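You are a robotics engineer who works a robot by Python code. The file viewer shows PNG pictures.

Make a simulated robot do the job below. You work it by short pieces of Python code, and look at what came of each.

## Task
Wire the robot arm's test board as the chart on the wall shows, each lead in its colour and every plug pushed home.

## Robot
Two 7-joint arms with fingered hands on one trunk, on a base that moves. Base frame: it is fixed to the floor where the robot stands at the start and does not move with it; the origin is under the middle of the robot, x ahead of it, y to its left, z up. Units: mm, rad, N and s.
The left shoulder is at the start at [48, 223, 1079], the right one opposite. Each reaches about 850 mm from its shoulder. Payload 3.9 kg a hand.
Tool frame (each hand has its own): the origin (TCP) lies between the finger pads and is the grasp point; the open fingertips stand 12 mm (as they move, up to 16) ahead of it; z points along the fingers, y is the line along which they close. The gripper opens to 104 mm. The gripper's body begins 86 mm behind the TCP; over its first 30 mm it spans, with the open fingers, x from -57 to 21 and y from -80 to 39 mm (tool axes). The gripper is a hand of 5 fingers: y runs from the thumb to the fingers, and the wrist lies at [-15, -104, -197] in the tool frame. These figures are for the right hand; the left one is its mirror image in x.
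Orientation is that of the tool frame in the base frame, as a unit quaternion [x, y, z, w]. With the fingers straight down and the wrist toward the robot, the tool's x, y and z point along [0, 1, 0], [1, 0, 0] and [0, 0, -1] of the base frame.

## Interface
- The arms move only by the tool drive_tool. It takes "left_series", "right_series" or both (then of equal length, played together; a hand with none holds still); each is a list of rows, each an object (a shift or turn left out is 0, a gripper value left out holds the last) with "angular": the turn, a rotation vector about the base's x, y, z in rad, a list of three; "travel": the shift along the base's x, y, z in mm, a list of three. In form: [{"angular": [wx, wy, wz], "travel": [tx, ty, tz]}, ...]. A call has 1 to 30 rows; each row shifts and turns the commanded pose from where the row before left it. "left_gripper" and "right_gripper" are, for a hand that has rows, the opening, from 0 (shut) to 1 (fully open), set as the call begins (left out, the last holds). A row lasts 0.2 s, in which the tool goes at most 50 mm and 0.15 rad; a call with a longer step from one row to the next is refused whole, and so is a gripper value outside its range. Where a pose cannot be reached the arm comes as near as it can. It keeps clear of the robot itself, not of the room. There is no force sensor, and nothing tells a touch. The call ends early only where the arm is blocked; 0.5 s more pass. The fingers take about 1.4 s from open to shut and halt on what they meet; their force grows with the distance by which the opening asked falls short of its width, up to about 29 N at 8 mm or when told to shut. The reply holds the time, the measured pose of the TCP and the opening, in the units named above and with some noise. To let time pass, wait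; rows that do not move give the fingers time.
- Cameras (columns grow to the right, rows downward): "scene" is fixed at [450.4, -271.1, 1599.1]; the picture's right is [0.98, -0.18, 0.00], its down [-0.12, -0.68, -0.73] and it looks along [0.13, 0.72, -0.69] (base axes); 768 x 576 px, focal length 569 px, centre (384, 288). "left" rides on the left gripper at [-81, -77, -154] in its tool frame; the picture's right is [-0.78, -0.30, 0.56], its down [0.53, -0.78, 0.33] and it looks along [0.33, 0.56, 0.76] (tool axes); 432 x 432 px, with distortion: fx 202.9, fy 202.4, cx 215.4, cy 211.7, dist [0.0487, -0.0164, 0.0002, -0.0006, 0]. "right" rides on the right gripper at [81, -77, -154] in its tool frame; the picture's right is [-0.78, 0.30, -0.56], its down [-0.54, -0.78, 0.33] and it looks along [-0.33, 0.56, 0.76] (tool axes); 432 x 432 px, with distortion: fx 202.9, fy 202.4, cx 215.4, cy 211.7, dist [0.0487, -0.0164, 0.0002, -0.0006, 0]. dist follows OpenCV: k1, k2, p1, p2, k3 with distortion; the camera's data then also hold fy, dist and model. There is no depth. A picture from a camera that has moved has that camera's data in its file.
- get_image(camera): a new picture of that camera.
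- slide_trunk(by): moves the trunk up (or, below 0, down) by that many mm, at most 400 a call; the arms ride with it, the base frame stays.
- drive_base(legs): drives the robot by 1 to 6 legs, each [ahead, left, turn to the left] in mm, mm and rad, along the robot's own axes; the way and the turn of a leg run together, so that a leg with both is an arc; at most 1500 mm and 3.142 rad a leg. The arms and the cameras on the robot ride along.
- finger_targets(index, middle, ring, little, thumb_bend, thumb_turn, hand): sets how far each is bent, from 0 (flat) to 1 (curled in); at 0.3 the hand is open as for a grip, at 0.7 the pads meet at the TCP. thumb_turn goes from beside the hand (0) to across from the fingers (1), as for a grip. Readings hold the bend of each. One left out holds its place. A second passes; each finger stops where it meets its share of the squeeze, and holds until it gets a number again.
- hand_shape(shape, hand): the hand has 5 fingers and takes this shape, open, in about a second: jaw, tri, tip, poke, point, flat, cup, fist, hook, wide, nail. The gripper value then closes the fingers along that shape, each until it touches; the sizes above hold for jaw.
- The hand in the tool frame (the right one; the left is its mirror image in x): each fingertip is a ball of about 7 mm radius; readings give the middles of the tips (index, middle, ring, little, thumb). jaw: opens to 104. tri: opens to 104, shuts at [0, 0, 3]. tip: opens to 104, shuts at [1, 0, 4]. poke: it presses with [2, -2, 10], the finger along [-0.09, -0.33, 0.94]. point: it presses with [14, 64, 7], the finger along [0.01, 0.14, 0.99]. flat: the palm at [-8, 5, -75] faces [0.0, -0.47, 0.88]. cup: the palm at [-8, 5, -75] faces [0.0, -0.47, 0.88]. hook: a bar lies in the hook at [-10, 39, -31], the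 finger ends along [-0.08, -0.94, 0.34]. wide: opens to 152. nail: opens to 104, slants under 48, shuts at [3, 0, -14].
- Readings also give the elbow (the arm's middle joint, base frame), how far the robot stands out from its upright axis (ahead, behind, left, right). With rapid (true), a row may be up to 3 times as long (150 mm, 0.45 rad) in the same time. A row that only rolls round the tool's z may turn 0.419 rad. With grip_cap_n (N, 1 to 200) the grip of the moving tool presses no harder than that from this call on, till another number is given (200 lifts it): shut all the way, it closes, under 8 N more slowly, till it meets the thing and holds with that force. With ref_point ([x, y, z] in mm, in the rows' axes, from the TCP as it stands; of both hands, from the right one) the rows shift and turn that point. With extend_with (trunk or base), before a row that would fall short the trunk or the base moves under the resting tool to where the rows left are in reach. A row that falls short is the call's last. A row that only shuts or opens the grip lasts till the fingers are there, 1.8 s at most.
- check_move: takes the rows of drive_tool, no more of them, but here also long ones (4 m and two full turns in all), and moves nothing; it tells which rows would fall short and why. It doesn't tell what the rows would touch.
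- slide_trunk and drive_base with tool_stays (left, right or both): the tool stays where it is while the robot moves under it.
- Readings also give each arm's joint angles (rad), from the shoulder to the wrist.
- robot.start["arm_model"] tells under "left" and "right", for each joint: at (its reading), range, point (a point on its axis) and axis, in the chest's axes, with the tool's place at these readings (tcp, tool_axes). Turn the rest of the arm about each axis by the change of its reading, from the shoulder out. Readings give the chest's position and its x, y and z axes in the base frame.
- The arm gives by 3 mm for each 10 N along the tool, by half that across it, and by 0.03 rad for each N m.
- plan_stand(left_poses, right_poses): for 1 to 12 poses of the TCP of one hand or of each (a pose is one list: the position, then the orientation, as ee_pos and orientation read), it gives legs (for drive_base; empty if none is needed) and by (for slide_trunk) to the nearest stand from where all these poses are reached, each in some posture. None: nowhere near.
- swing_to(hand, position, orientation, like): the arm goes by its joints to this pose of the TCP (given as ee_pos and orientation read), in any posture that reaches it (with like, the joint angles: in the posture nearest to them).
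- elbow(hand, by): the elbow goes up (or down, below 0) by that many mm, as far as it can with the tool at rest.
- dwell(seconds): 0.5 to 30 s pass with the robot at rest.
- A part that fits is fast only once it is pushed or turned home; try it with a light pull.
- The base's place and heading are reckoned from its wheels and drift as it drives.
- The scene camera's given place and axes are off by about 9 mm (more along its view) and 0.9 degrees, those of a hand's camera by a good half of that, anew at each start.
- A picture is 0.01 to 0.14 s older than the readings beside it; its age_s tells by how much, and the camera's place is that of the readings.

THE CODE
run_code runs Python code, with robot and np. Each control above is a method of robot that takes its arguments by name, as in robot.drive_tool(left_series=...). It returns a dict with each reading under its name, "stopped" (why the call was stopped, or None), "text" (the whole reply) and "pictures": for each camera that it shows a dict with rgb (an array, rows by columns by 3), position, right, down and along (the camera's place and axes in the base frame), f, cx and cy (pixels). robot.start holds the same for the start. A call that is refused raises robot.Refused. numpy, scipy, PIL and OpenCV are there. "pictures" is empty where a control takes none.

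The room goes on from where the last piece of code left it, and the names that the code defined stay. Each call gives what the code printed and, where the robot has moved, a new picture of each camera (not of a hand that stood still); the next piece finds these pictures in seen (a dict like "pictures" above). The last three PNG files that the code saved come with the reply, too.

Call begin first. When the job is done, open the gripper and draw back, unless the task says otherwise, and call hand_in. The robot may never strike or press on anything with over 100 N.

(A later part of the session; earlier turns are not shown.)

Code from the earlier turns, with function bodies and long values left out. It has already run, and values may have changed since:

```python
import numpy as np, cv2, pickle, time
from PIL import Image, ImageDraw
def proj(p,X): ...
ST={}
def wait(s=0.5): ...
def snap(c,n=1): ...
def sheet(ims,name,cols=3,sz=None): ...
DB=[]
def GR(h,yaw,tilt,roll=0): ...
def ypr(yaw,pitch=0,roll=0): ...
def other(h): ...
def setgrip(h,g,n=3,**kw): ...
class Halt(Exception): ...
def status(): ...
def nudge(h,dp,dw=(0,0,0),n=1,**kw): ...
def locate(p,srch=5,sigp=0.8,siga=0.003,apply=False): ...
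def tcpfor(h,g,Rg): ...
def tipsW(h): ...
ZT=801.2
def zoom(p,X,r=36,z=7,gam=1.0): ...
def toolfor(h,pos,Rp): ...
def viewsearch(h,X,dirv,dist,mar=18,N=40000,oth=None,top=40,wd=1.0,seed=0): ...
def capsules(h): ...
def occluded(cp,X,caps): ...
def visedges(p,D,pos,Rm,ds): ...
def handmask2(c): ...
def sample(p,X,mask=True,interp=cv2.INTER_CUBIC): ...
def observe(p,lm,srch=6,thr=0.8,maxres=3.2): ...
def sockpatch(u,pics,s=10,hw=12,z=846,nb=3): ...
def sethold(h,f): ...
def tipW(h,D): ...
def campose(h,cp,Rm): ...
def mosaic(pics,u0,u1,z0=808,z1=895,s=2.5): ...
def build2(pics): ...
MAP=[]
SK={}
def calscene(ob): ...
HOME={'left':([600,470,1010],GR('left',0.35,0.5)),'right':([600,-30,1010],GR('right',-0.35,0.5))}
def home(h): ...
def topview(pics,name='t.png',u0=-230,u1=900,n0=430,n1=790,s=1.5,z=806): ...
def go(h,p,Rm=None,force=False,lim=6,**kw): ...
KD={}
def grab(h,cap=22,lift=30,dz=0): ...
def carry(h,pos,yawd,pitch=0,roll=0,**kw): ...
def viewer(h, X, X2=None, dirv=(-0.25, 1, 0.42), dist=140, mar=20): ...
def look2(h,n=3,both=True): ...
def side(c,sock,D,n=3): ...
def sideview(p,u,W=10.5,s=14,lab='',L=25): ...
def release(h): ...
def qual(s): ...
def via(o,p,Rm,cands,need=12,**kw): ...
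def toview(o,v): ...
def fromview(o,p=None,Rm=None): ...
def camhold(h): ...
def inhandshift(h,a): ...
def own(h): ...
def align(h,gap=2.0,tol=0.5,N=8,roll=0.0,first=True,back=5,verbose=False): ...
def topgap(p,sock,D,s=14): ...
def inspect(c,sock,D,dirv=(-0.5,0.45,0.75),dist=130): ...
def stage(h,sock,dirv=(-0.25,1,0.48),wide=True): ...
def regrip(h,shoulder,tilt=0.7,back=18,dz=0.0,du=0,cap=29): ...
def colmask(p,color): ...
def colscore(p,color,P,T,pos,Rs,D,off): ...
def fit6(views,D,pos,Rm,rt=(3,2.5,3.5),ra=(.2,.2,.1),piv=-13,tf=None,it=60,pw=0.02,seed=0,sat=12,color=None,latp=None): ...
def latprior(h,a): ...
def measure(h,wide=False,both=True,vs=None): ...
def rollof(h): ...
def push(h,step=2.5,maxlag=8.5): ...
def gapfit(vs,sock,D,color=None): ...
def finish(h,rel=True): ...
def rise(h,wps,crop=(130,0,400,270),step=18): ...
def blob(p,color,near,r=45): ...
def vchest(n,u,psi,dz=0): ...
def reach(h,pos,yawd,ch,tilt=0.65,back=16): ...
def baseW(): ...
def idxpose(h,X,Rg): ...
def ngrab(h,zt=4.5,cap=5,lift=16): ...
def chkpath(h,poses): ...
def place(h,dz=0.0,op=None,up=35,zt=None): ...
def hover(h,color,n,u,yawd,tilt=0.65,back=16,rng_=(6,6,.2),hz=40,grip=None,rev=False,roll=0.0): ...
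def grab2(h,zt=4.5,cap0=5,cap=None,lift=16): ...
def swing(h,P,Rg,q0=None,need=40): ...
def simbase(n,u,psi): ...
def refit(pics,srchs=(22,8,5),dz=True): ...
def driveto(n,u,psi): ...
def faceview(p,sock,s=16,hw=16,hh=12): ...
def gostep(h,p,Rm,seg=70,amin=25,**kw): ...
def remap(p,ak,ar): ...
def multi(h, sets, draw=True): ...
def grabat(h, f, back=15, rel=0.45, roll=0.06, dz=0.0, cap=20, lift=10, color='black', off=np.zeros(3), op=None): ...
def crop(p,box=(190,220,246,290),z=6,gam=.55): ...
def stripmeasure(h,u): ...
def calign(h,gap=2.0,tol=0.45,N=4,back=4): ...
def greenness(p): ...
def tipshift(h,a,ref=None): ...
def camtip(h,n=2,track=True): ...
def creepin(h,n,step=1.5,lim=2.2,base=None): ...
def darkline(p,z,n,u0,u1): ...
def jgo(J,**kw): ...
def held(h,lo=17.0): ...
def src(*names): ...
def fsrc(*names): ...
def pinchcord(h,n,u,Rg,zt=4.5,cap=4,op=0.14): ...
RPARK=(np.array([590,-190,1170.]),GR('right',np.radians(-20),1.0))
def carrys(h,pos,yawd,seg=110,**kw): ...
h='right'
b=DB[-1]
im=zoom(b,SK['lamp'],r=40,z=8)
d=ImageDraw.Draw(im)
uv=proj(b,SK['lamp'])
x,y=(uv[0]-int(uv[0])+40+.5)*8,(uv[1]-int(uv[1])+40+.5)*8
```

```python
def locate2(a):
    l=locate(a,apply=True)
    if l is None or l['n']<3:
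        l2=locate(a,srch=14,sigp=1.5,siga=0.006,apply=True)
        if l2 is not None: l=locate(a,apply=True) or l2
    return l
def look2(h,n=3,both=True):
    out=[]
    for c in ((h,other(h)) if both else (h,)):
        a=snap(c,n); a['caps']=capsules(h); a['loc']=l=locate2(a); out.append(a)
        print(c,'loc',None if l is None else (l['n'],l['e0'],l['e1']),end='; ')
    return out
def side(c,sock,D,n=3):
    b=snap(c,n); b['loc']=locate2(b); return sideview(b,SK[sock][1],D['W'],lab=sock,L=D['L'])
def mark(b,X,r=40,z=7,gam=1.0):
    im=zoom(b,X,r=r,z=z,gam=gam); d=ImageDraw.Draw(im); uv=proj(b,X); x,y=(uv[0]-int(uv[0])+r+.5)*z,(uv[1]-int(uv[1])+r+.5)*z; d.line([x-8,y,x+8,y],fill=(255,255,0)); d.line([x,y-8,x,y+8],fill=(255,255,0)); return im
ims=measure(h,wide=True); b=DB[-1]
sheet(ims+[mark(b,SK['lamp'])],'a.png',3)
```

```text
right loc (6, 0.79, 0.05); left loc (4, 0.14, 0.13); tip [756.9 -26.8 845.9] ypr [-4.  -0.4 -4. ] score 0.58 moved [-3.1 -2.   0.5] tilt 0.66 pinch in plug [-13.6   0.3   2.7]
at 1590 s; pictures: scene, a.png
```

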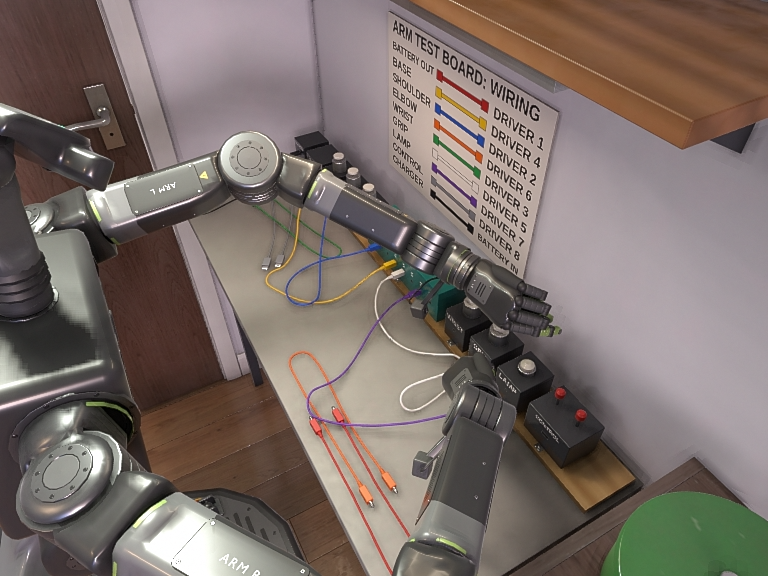

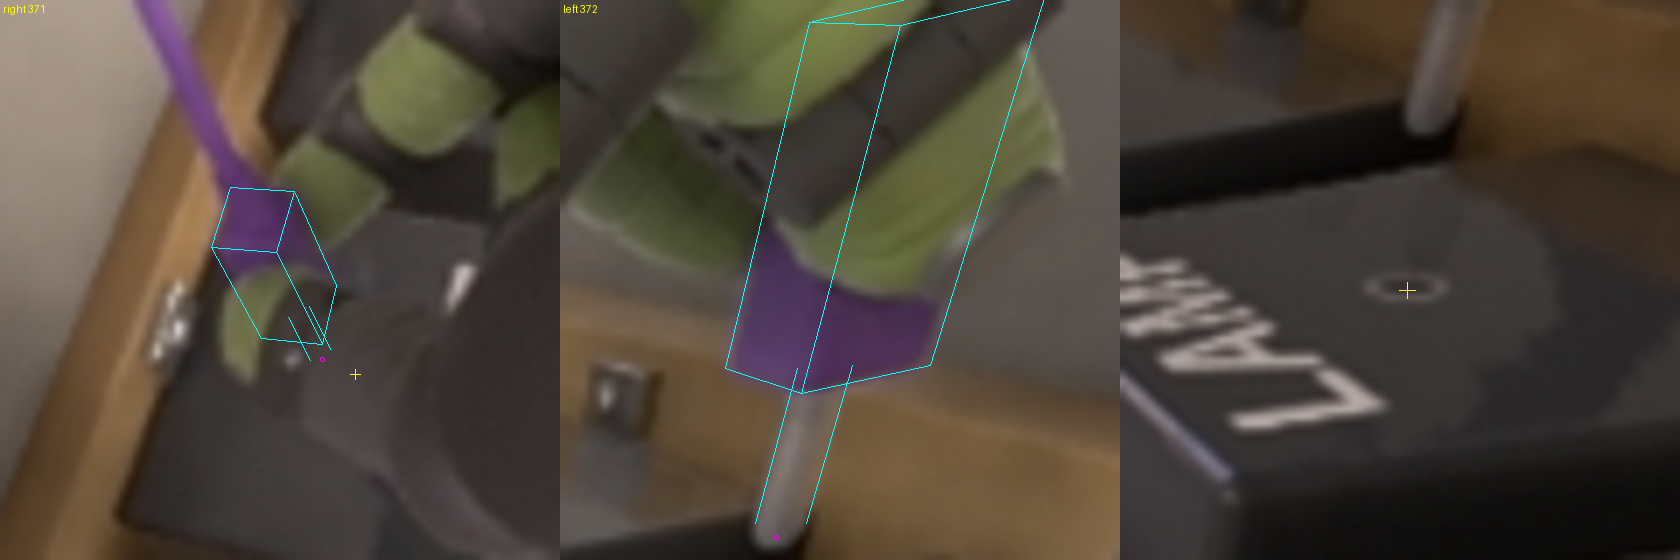

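```python
try:
    D=KD[h]['D']
    align(h,gap=3,roll=rollof(h),tol=1.0,N=3); ims=measure(h); ims.append(mark(DB[-1],SK['lamp'])); align(h,gap=2,first=False); ims+=measure(h); ims.append(mark(DB[-1],SK['lamp']))
    sheet(ims,'a.png',3)
except Halt as e: print('HALT',e)
status()
```

```text
align [[-0.7, -0.3, -0.5]] [-0.1 -0.2 -3.8]
right loc (7, 0.75, 0.06); left loc (3, 0.12, 0.06); tip [766.8 -21.5 846.9] ypr [1.7 1.3 0.6] score 0.532 moved [-0.1  1.9  0.9] tilt 0.66 pinch in plug [-13.4   0.4   2.5]
align [[-1.8, 1.6, 0.3], [-0.6, 1.0, 1.2], [-1.0, -0.3, -0.0]] [1.7 1.4 0.6]
right loc (6, 0.97, 0.04); left loc (3, 0.11, 0.05); tip [768.1 -22.3 847. ] ypr [2.5 1.8 1.6] score 0.509 moved [0.4 1.1 0.4] tilt 0.66 pinch in plug [-13.6   0.3   2.5]
left [841.  -17.  962.6] q [ 1.89 -0.06 -2.18  0.94  1.12  0.4  -0.19] elb [ 526.  372. 1123.] w 18.4 clr hand 34 arm 143
right [739.  -23.6 851.9] q [ 1.76  1.03 -1.82  1.72  1.99 -0.53 -1.44] elb [ 393. -308. 1080.] w 3.0 clr hand 31 arm 74
at 1597 s; pictures: scene, right, a.png
```

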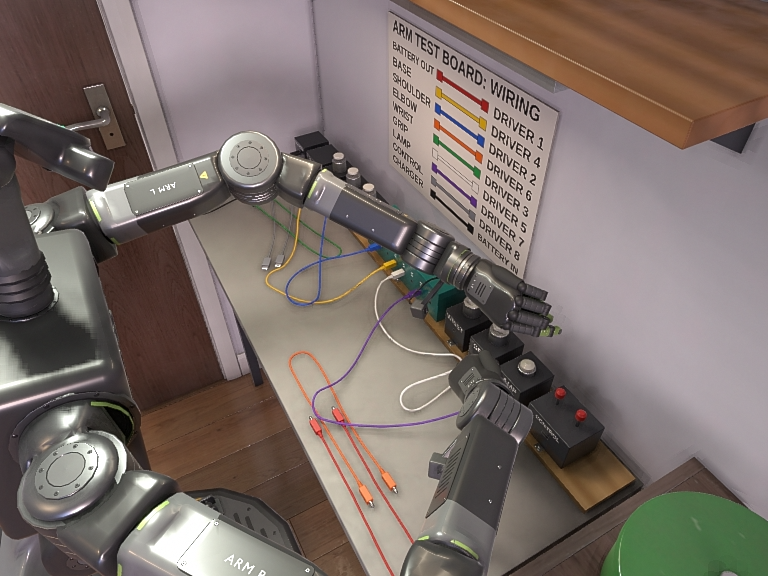

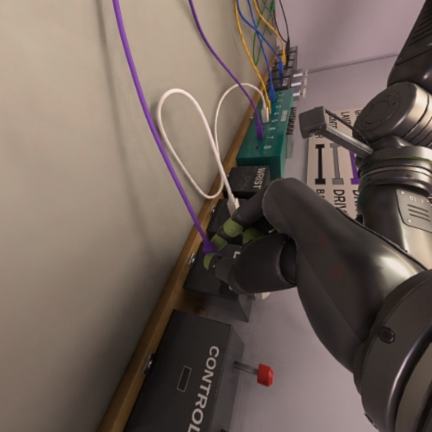

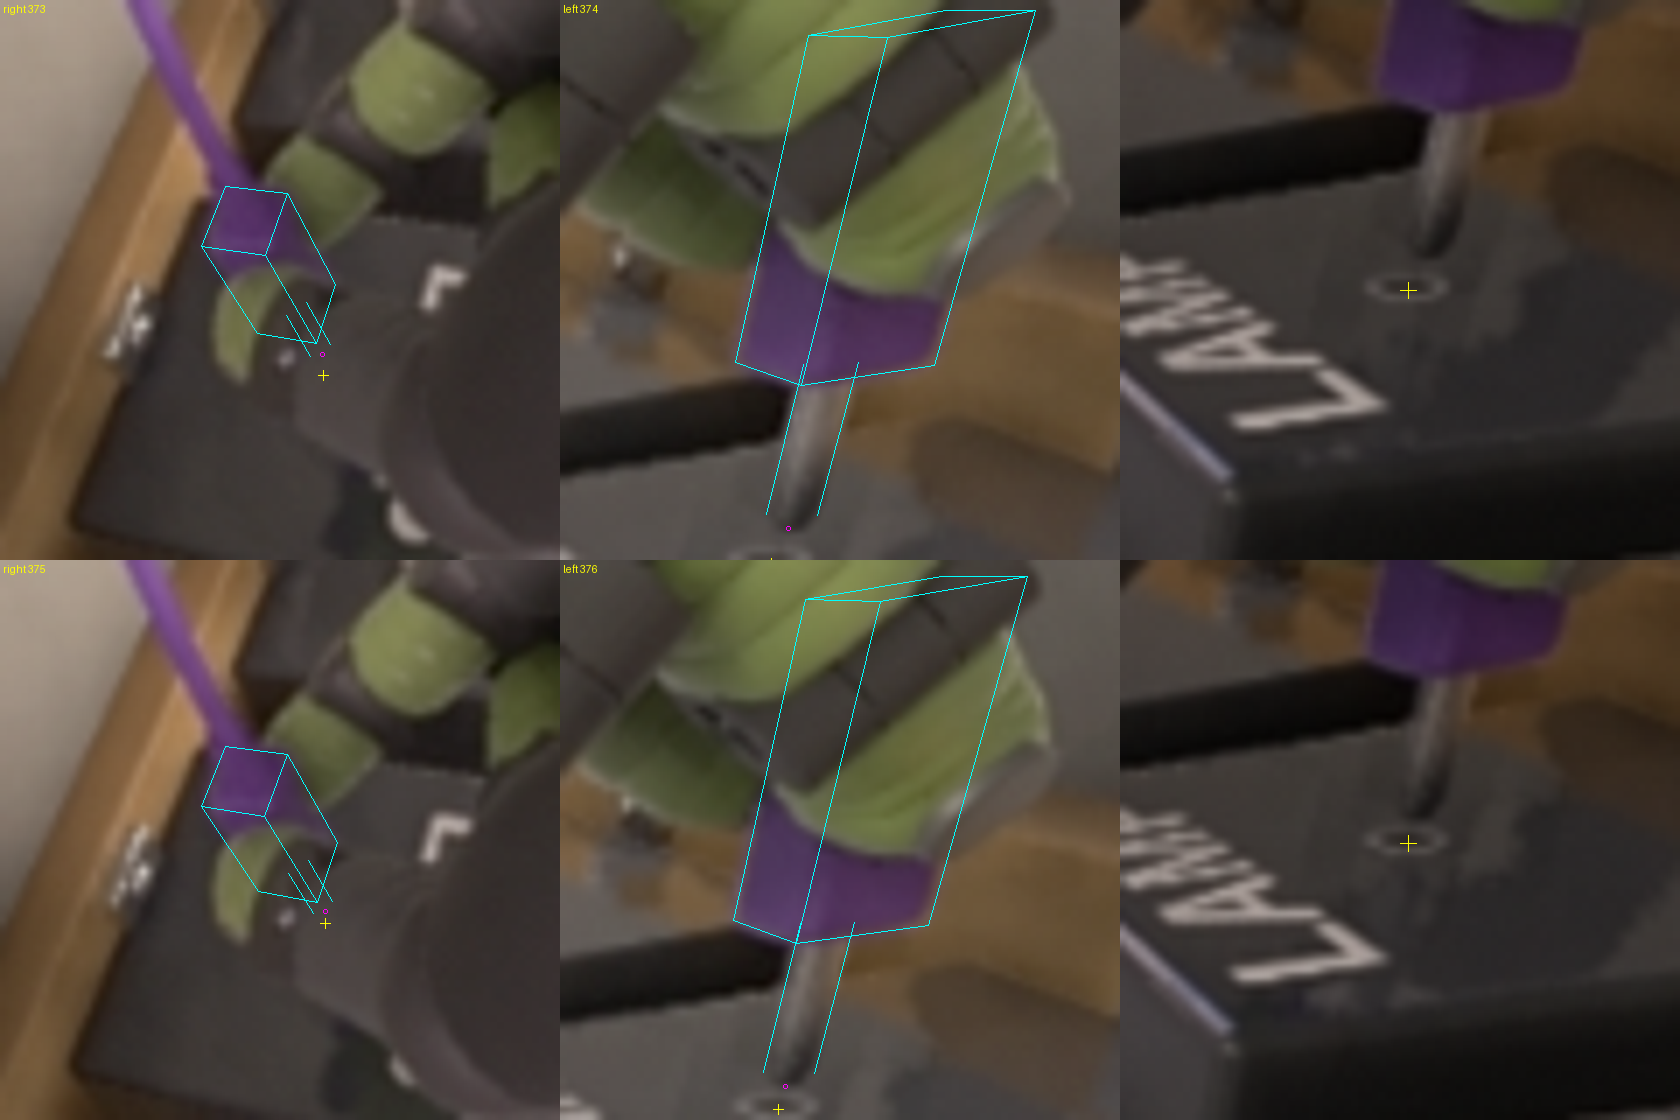

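```python
try:
    nudge(h,[-4,-0.9,0.0],n=2); nudge(h,[4,0,0],n=3); wait(0.5); print(tipW(h,D)[0].round(1))
    b=snap('left',3); locate2(b); im0=mark(b,SK['lamp'],gam=.7)
    ok=push(h); sheet([im0,side('left','lamp',D)],'a.png')
except Halt as e: print('HALT',e)
status()
```

```text
[768.3 -22.7 847.9]
push True (x,lag,finger n,z) [(-14.3, 0.2, -0.3, 0.3), (-11.8, 0.1, -0.3, 0.9), (-9.2, -0.2, -0.6, 0.4), (-7.6, 0.8, -0.5, 1.0), (-5.7, 0.8, -1.1, 0.2), (-3.9, 1.8, -0.8, 1.1), (-2.8, 3.0, -0.9, 0.5), (0.1, 2.6, -0.9, 0.5), (1.4, 3.3, -0.9, 0.5), (1.9, 4.8, -0.9, 0.5), (3.2, 5.5, -0.9, 0.5), (1.6, 8.4, -1.7, 0.0)] lat [1. 1.] [1.4, 11.7, 5.0] [3.5, -6.1, 1.9]
left [839.1 -16.4 964.7] q [ 1.89 -0.06 -2.19  0.93  1.12  0.4  -0.18] elb [ 529.  371. 1122.] w 18.4 clr hand 38 arm 146
right [758.9 -23.9 853. ] q [ 1.72  0.97 -1.76  1.6   2.05 -0.59 -1.52] elb [ 406. -295. 1073.] w 2.4 clr hand 11 arm 73
at 1608 s; pictures: scene, right, a.png
```

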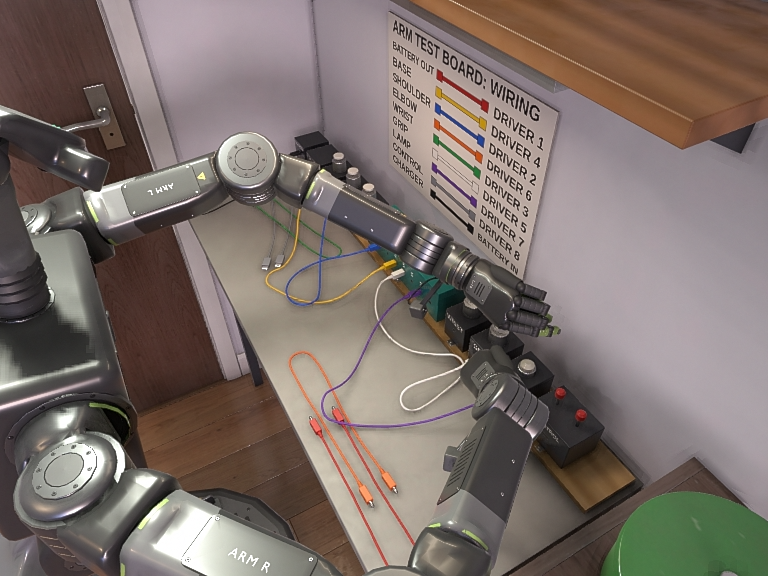

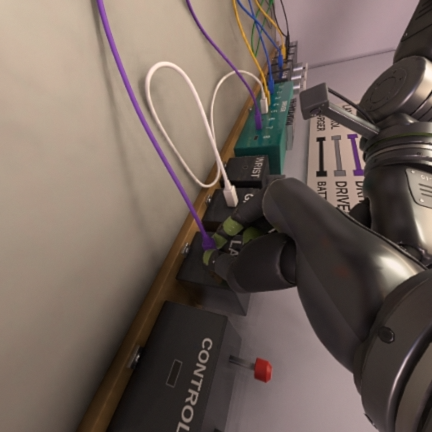

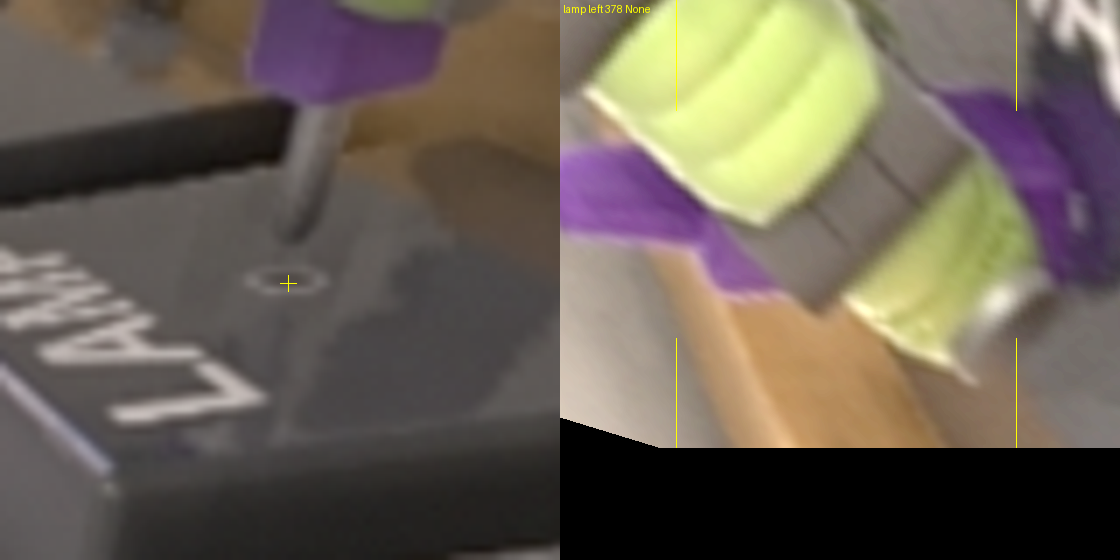

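```python
try:
    release(h); im=side('left','lamp',D); b=DB[-1]; gapfit([b],'lamp',D,'purple'); sheet([im,mark(b,SK['lamp'],gam=.6)],'a.png')
except Halt as e: print('HALT',e)
status()
```

```text
lamp gap 0.6 [  5.2   3.5 -10.9] 0.563
left [842.1 -15.  962.5] q [ 1.89 -0.06 -2.18  0.94  1.12  0.4  -0.19] elb [ 527.  376. 1120.] w 18.4 clr hand 34 arm 143
right [739.7 -26.2 884.7] q [ 1.83  1.04 -1.79  1.73  1.99 -0.6  -1.4 ] elb [ 390. -307. 1093.] w 15.5 clr hand 37 arm 86
at 1613 s; pictures: scene, right, a.png
```

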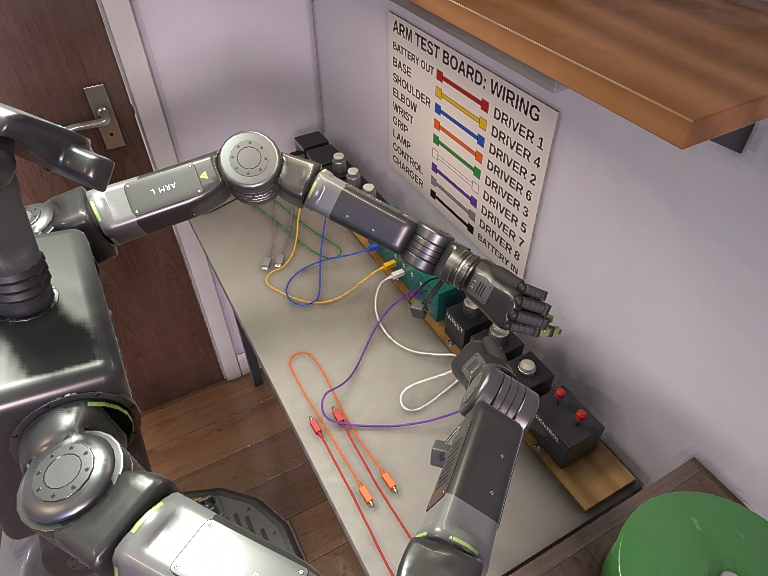

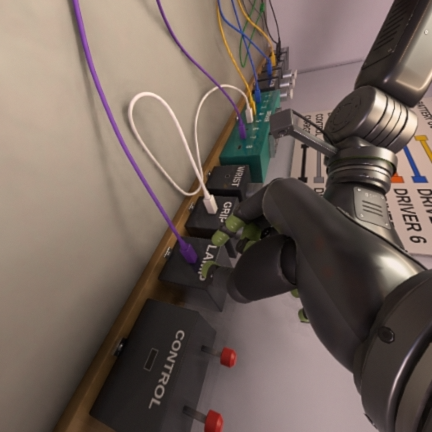

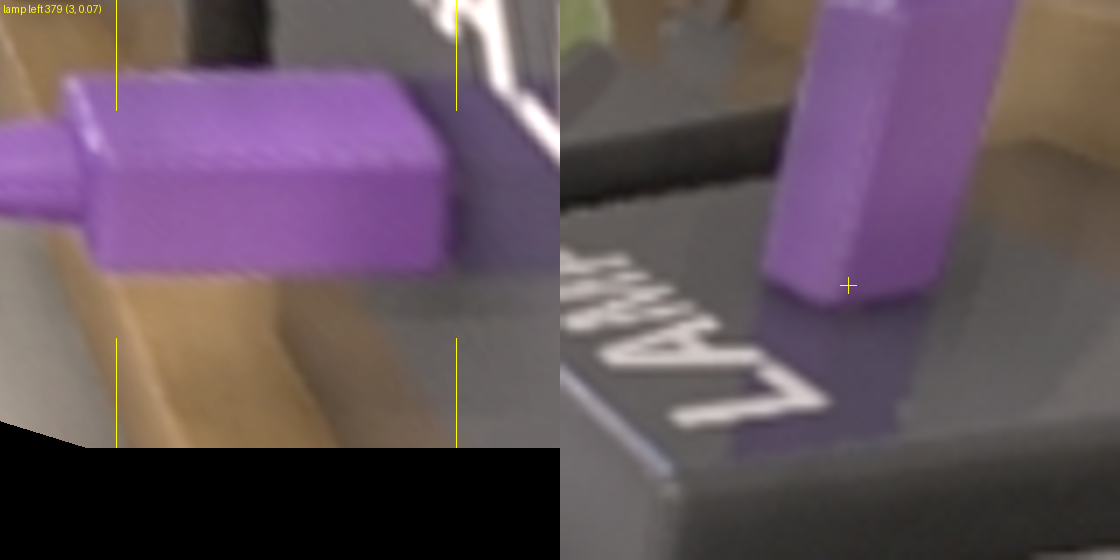

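```python
try:
    fromview('left'); gostep('right',np.array([600,-30,980.]),HOME['right'][1],seg=120); wait(0.6)
    pl,pr=snap('left',2),snap('right',2); locate2(pr)
    topview([pr],'t.png',u0=-230,u1=400,s=3)
except Halt as e: print('HALT',e)
status()
```

```text
right clear [105, 169]
left [ 599.6  471.5 1011.1] q [ 2.12  1.42 -1.62  2.17  1.73 -1.04 -0.6 ] elb [ 265.  734. 1105.] w 18.4 clr hand 178 arm 64
right [600.8 -30.2 979.5] q [ 2.18  1.28 -1.8   2.28  1.52 -0.91 -0.3 ] elb [ 309. -345. 1128.] w 15.5 clr hand 182 arm 222
at 1619 s; pictures: scene, right, left, t.png
```

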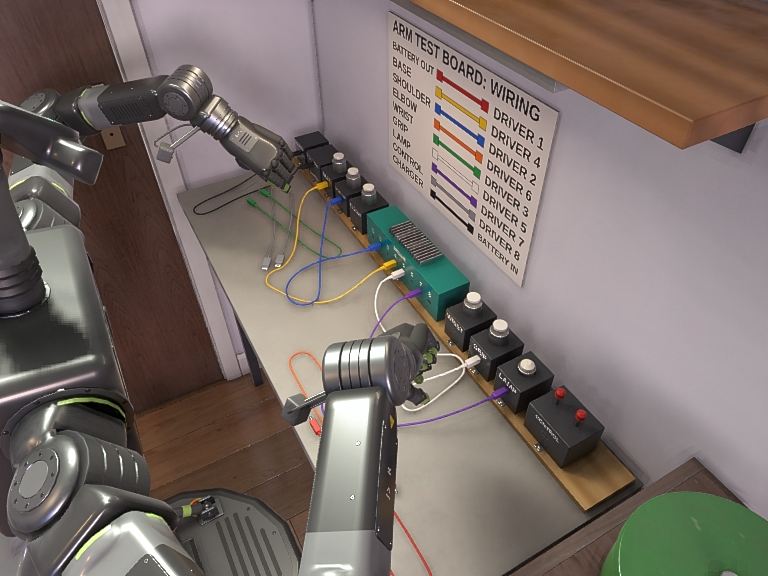

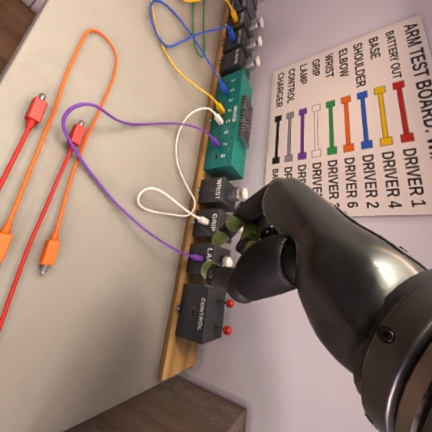

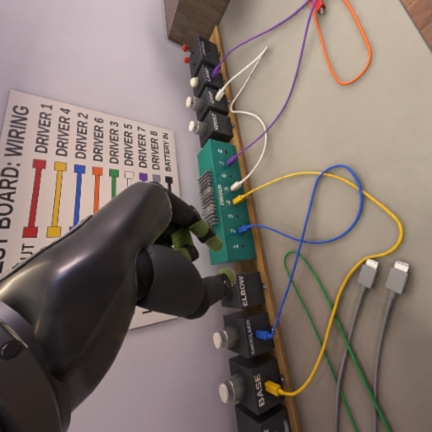

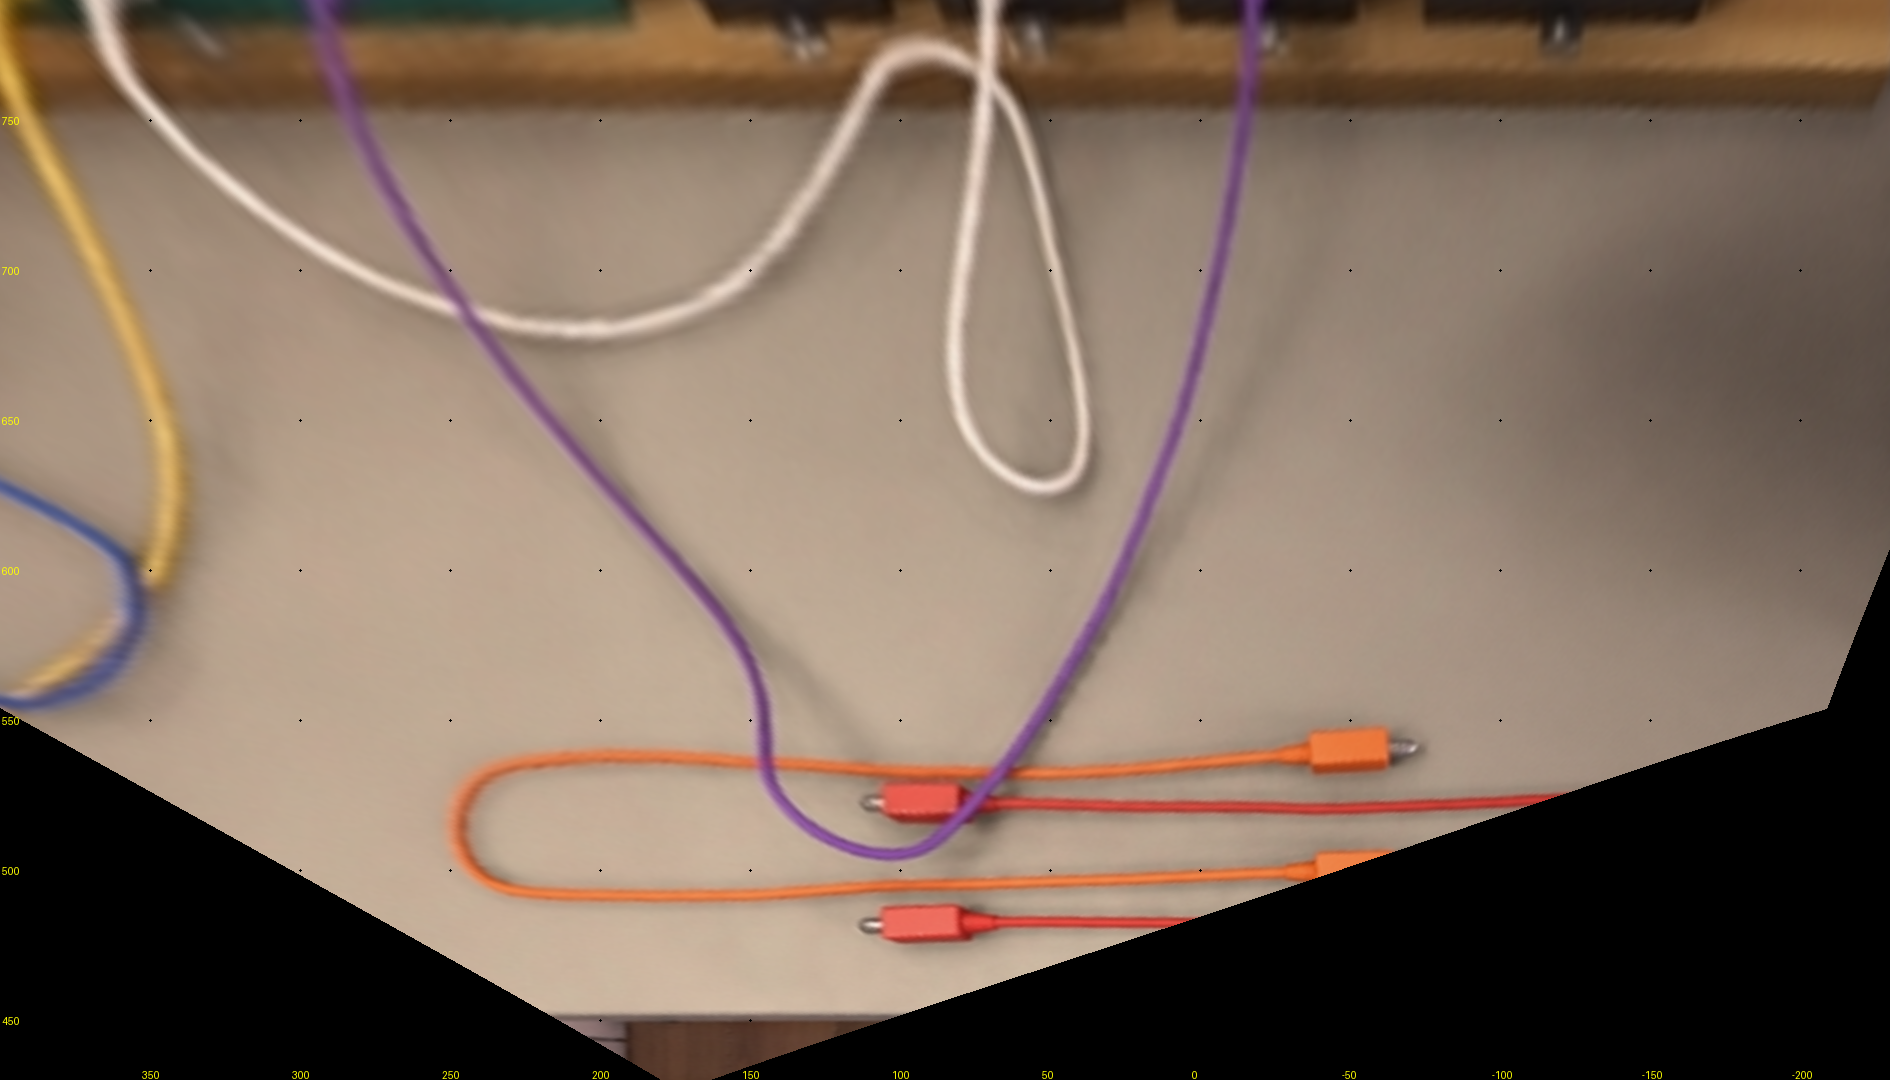

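```python
CH={'purple':lambda c:(c[...,2]-c[...,1])/(c.sum(-1)+30),'blue':lambda c:(c[...,2]-c[...,0])/(c.sum(-1)+30),'yellow':lambda c:(c[...,1]-c[...,2])/(c.sum(-1)+30),
    'green':lambda c:(c[...,1]-c[...,0])/(c.sum(-1)+30),'red':lambda c:(c[...,0]-c[...,1])/(c.sum(-1)+30),'orange':lambda c:(c[...,0]-c[...,2])/(c.sum(-1)+30),'white':lambda c:c.sum(-1)/765,'black':lambda c:-c.sum(-1)/765}
from scipy.ndimage import gaussian_filter
def cordpos(vs,n,u,yawd,color,w=18,z0=799,z1=855):
    d=ypr(np.radians(yawd))[:,1]; S,Z=np.meshgrid(np.arange(-w,w,.25),np.arange(z0,z1,.25)); G=np.stack([n+S*d[0],u+S*d[1],Z],-1); tot=1
    for p in vs:
        im,ok=sample(p,G); s=gaussian_filter(CH[color](im.astype(float)),3); s=np.clip((s-np.median(s))/(s.max()-np.median(s)+1e-6),0,1); tot=tot*s
    wgt=np.clip(tot-0.7*tot.max(),0,None); X=(G*wgt[...,None]).sum((0,1))/wgt.sum(); sd=np.sqrt((((G-X)**2)*wgt[...,None]).sum((0,1))/wgt.sum())
    return X.round(1),sd.round(1),round(float(tot.max()),2)
locate2(pl)
for n_,u_,y_ in [(545,143,0),(560,143,10),(580,155,35),(600,170,35),(640,200,35)]:
    print(cordpos([pl,pr],n_,u_,y_,'purple'))
```

```text
(array([545. , 132.9, 823.5]), array([0. , 0.6, 0.6]), 0.79)
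(array([560.2, 141.7, 815.4]), array([0.1, 0.6, 0.7]), 0.83)
(array([579.6, 155.6, 807.4]), array([0.3, 0.5, 0.9]), 0.9)
(array([598.6, 172. , 803.1]), array([0.3, 0.5, 1. ]), 0.92)
(array([636.6, 204.9, 807.8]), array([0.4, 0.5, 1. ]), 0.97)
at 1619 s; pictures: none, as the robot has not moved
```

```python
def pinch3(h,g,yawd,tilt=0.55,op=0.13,cap=4,lift=30):
    Rg=GR(h,np.radians(yawd),tilt,0.03 if h=='right' else -0.03); g=np.array(g,float); setgrip(h,op,3)
    gostep(h,tcpfor(h,g+[0,0,45],Rg),Rg,seg=100)
    go(h,tcpfor(h,g+[0,0,12],Rg),Rg,step=12,lim=0); t=tipsW(h).mean(0); e=g-t
    nudge(h,[e[0]*.7,e[1]*.7,e[2]],n=3); print(tipsW(h).round(1).tolist())
    setgrip(h,0.0,10,grip_cap_n=cap); a1=snap(h,2); print(ST[h+'_width'],tipsW(h).round(1).tolist())
    nudge(h,[0,0,lift],n=4); wait(0.5); a2=snap(h,2); box=(150,190,280,310) if h=='right' else (152,190,282,310)
    sheet([crop(x,box=box,z=5,gam=.7) for x in (a1,a2)],'a.png'); return Rg
h='right'
try:
    Rg=GR(h,np.radians(22),0.55,0.03); print(chkpath(h,[(tcpfor(h,np.array([553,137.5,819.]),Rg),Rg)]))
    Rg=pinch3(h,(553,137.5,819.0),22)
except Halt as e: print('HALT',e)
status()
```

```text
every row is in reach
right clear [132, 95, 57]
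[[547.1, 150.6, 818.5], [558.0, 122.4, 819.1]]
0.0 [[550.5, 140.7, 818.4], [555.1, 129.4, 819.1]]
left [ 600.6  471.8 1010.6] q [ 2.12  1.42 -1.62  2.17  1.72 -1.04 -0.6 ] elb [ 265.  734. 1105.] w 18.4 clr hand 178 arm 65
right [552.3 139.3 853.7] q [ 1.81  0.9  -1.9   2.24  1.5  -0.5  -0.81] elb [ 425. -279. 1100.] w 0.0 clr hand 56 arm 142
at 1630 s; pictures: scene, right, a.png
```

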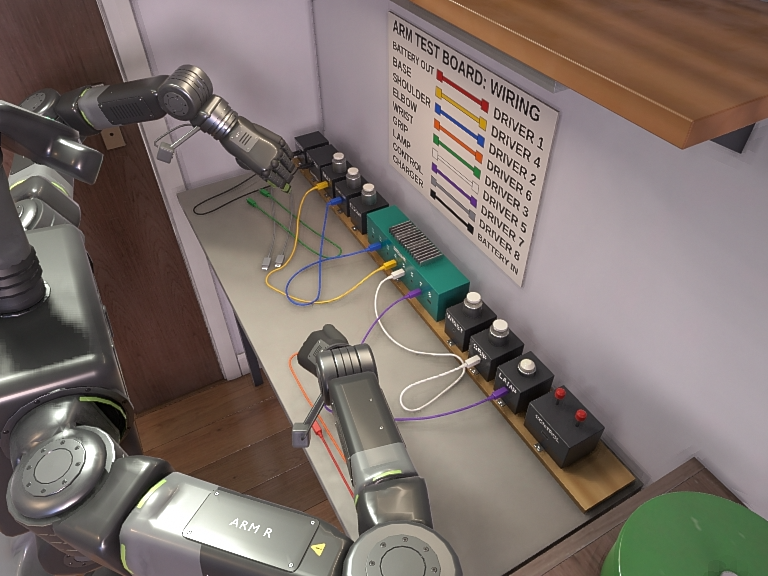

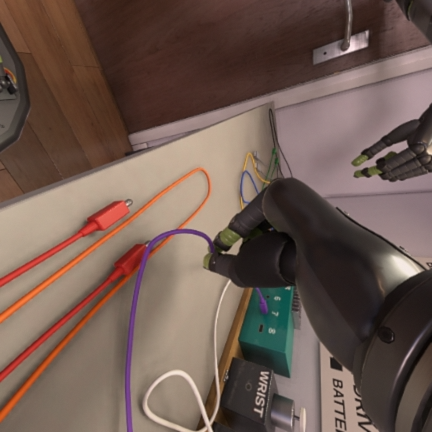

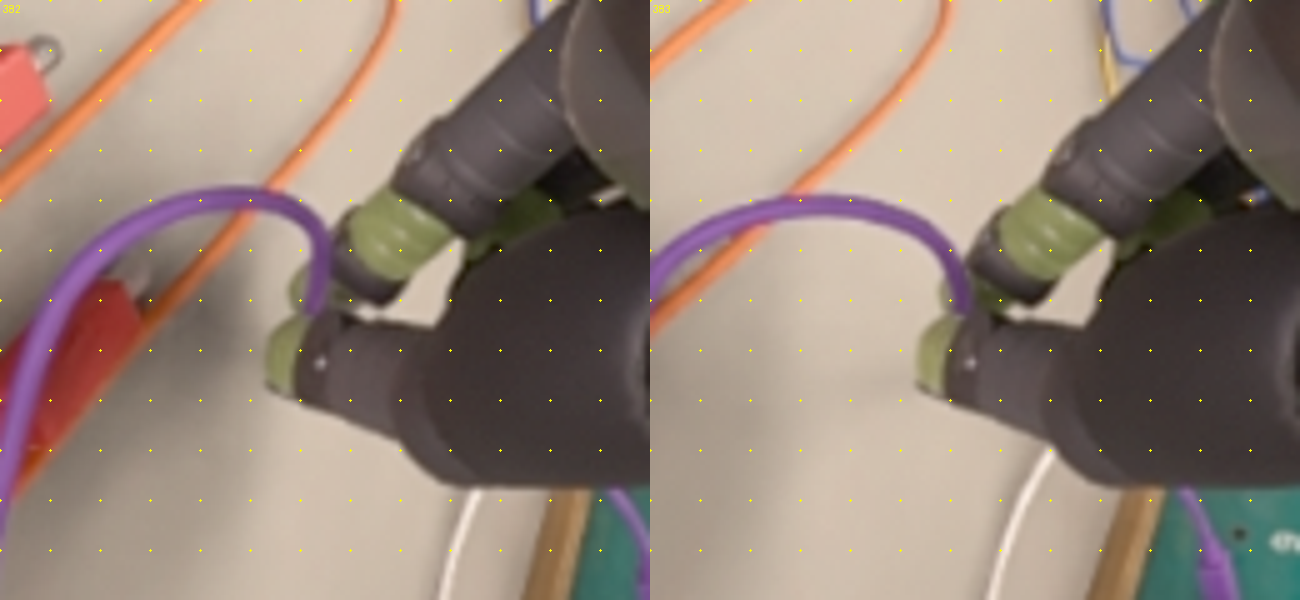

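```python
try:
    Rg=GR(h,np.radians(30),0.55,0.03)
    go(h,tcpfor(h,np.array([622,165,845.]),Rg),Rg,step=10); a1=snap(h,1)
    go(h,tcpfor(h,np.array([625,168,812.]),Rg),Rg,step=8,lim=0); a2=snap(h,1)
    setgrip(h,0.12,6); nudge(h,[0,0,50],n=5)
    gostep('right',np.array([600,0,980.]),HOME['right'][1],seg=120); wait(0.6)
    pl,pr=snap('left',2),snap('right',2); locate2(pr); locate2(pl)
    topview([pr],'t.png',u0=-230,u1=400,s=3)
except Halt as e: print('HALT',e)
status()
```

```text
right clear [84, 112, 140, 167]
left [ 600.2  471.4 1010.8] q [ 2.11  1.42 -1.62  2.17  1.72 -1.03 -0.6 ] elb [ 263.  728. 1112.] w 18.4 clr hand 179 arm 66
right [599.6   0.7 980. ] q [ 2.22  1.17 -1.86  2.3   1.43 -0.9  -0.13] elb [ 333. -332. 1149.] w 15.2 clr hand 179 arm 231
at 1642 s; pictures: scene, right, t.png
```

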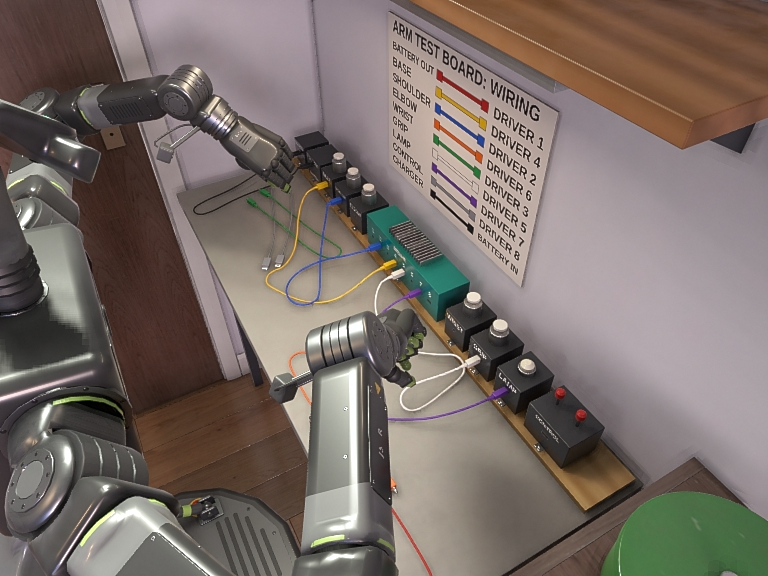

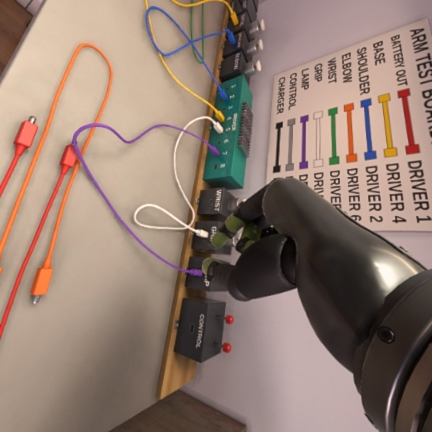

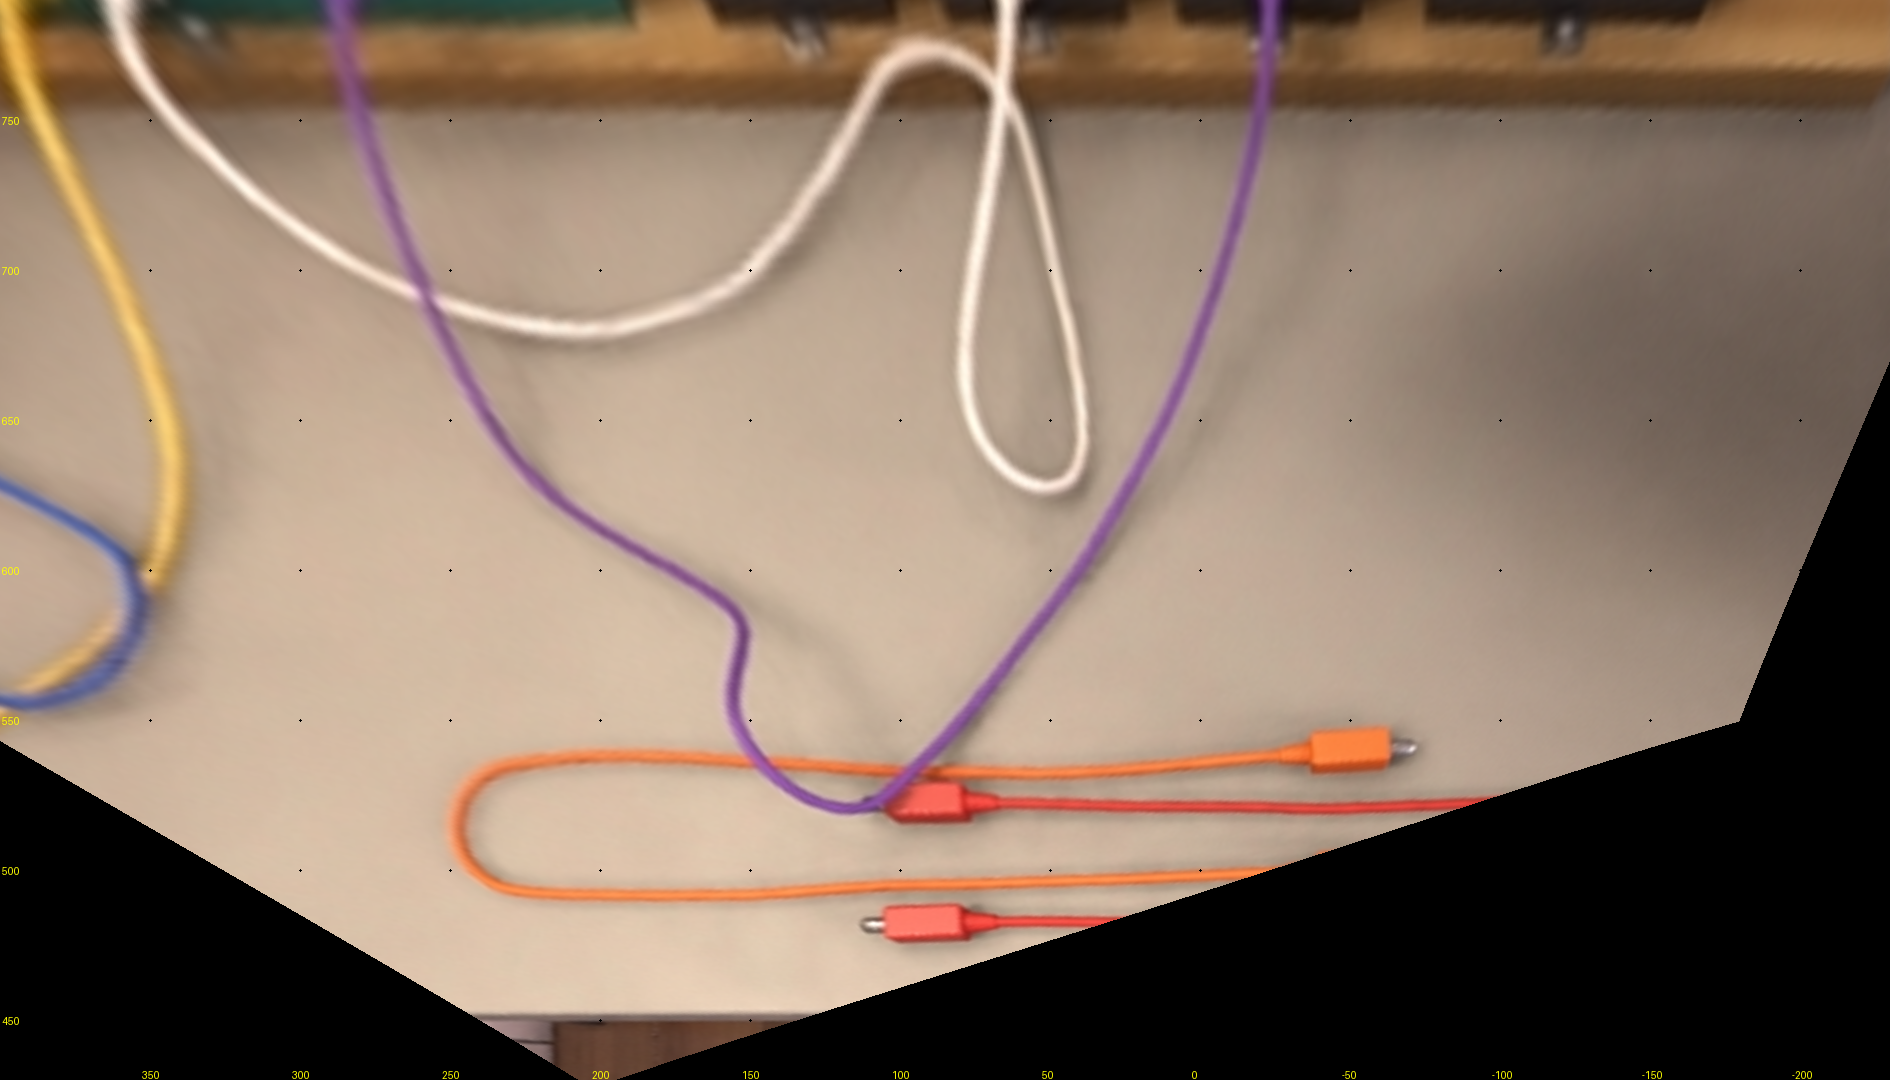

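```python
h='left'
try:
    gostep('right',*RPARK,seg=120)
    gostep(h,np.array([610,300,950.]),GR('left',np.radians(-20),.65),seg=110)
    Rg=GR(h,np.radians(-88),0.65); P=tcpfor(h,np.array([540,-46,ZT+7]),Rg)
    print(chkpath(h,[(P+[0,0,95],Rg),(P,Rg)])[:300])
    gostep(h,P+[0,0,95],Rg,seg=110)
    im=hover(h,'orange',540.5,-62,-88,grip=17/104); sheet([im],'a.png')
except Halt as e: print('HALT',e)
status()
```

```text
right clear [194, 159, 127]
left clear [75, 89, 108]
every row is in reach
left clear [131, 124, 114, 103, 95]
seen [541.4 -61.8 806.4] -87.5 score 0.39
left [540.3 -44.7 851.2] q [ 1.53 -0.13 -1.52  1.11  2.23 -1.28 -2.23] elb [ 524.  351. 1026.] w 16.0 clr hand 51 arm 152
right [ 591.6 -190.9 1167. ] q [ 2.46  1.58 -1.51  2.1   1.74 -1.16 -0.94] elb [ 220. -365. 1090.] w 15.2 clr hand 126 arm 294
at 1657 s; pictures: scene, right, left, a.png
```

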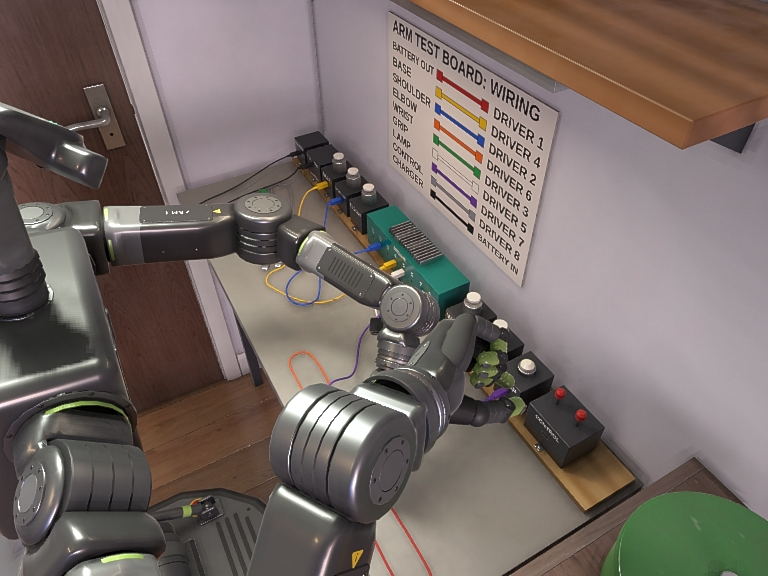

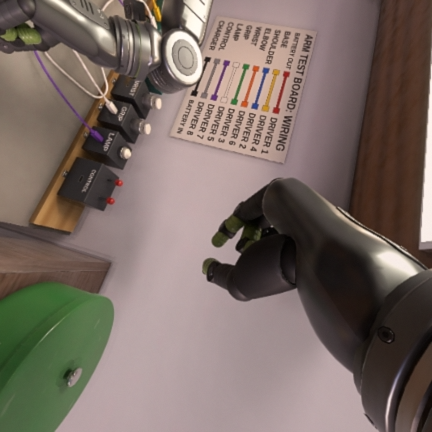

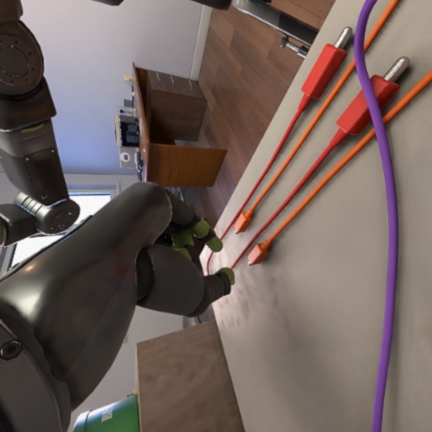

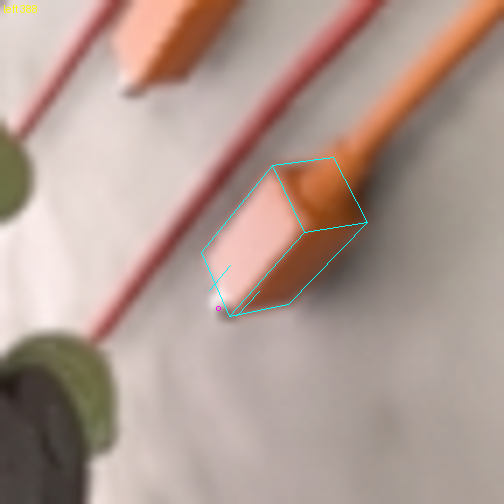

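```python
try:
    im=grab(h,cap=27); sheet([im],'a.png')
except Halt as e: print('HALT',e)
status()
```

```text
tips [[523.4, -46.3, 809.9], [554.6, -43.9, 810.9]] want [540.7 -45.8 806.4]
closed 2.3 0.8 [[530.3, -45.8, 809.7], [547.9, -45.2, 814.0]]
lifted 0.1 [-3.8, -12.5, -2.3] [4.8, 1.6, -0.7]
left [539.8 -43.2 841.6] q [ 1.51 -0.12 -1.52  1.12  2.22 -1.26 -2.24] elb [ 521.  349. 1017.] w 0.1 clr hand 41 arm 146
right [ 591.7 -190.8 1167.1] q [ 2.45  1.58 -1.52  2.1   1.74 -1.16 -0.94] elb [ 217. -364. 1092.] w 15.2 clr hand 126 arm 294
at 1665 s; pictures: scene, left, a.png
```

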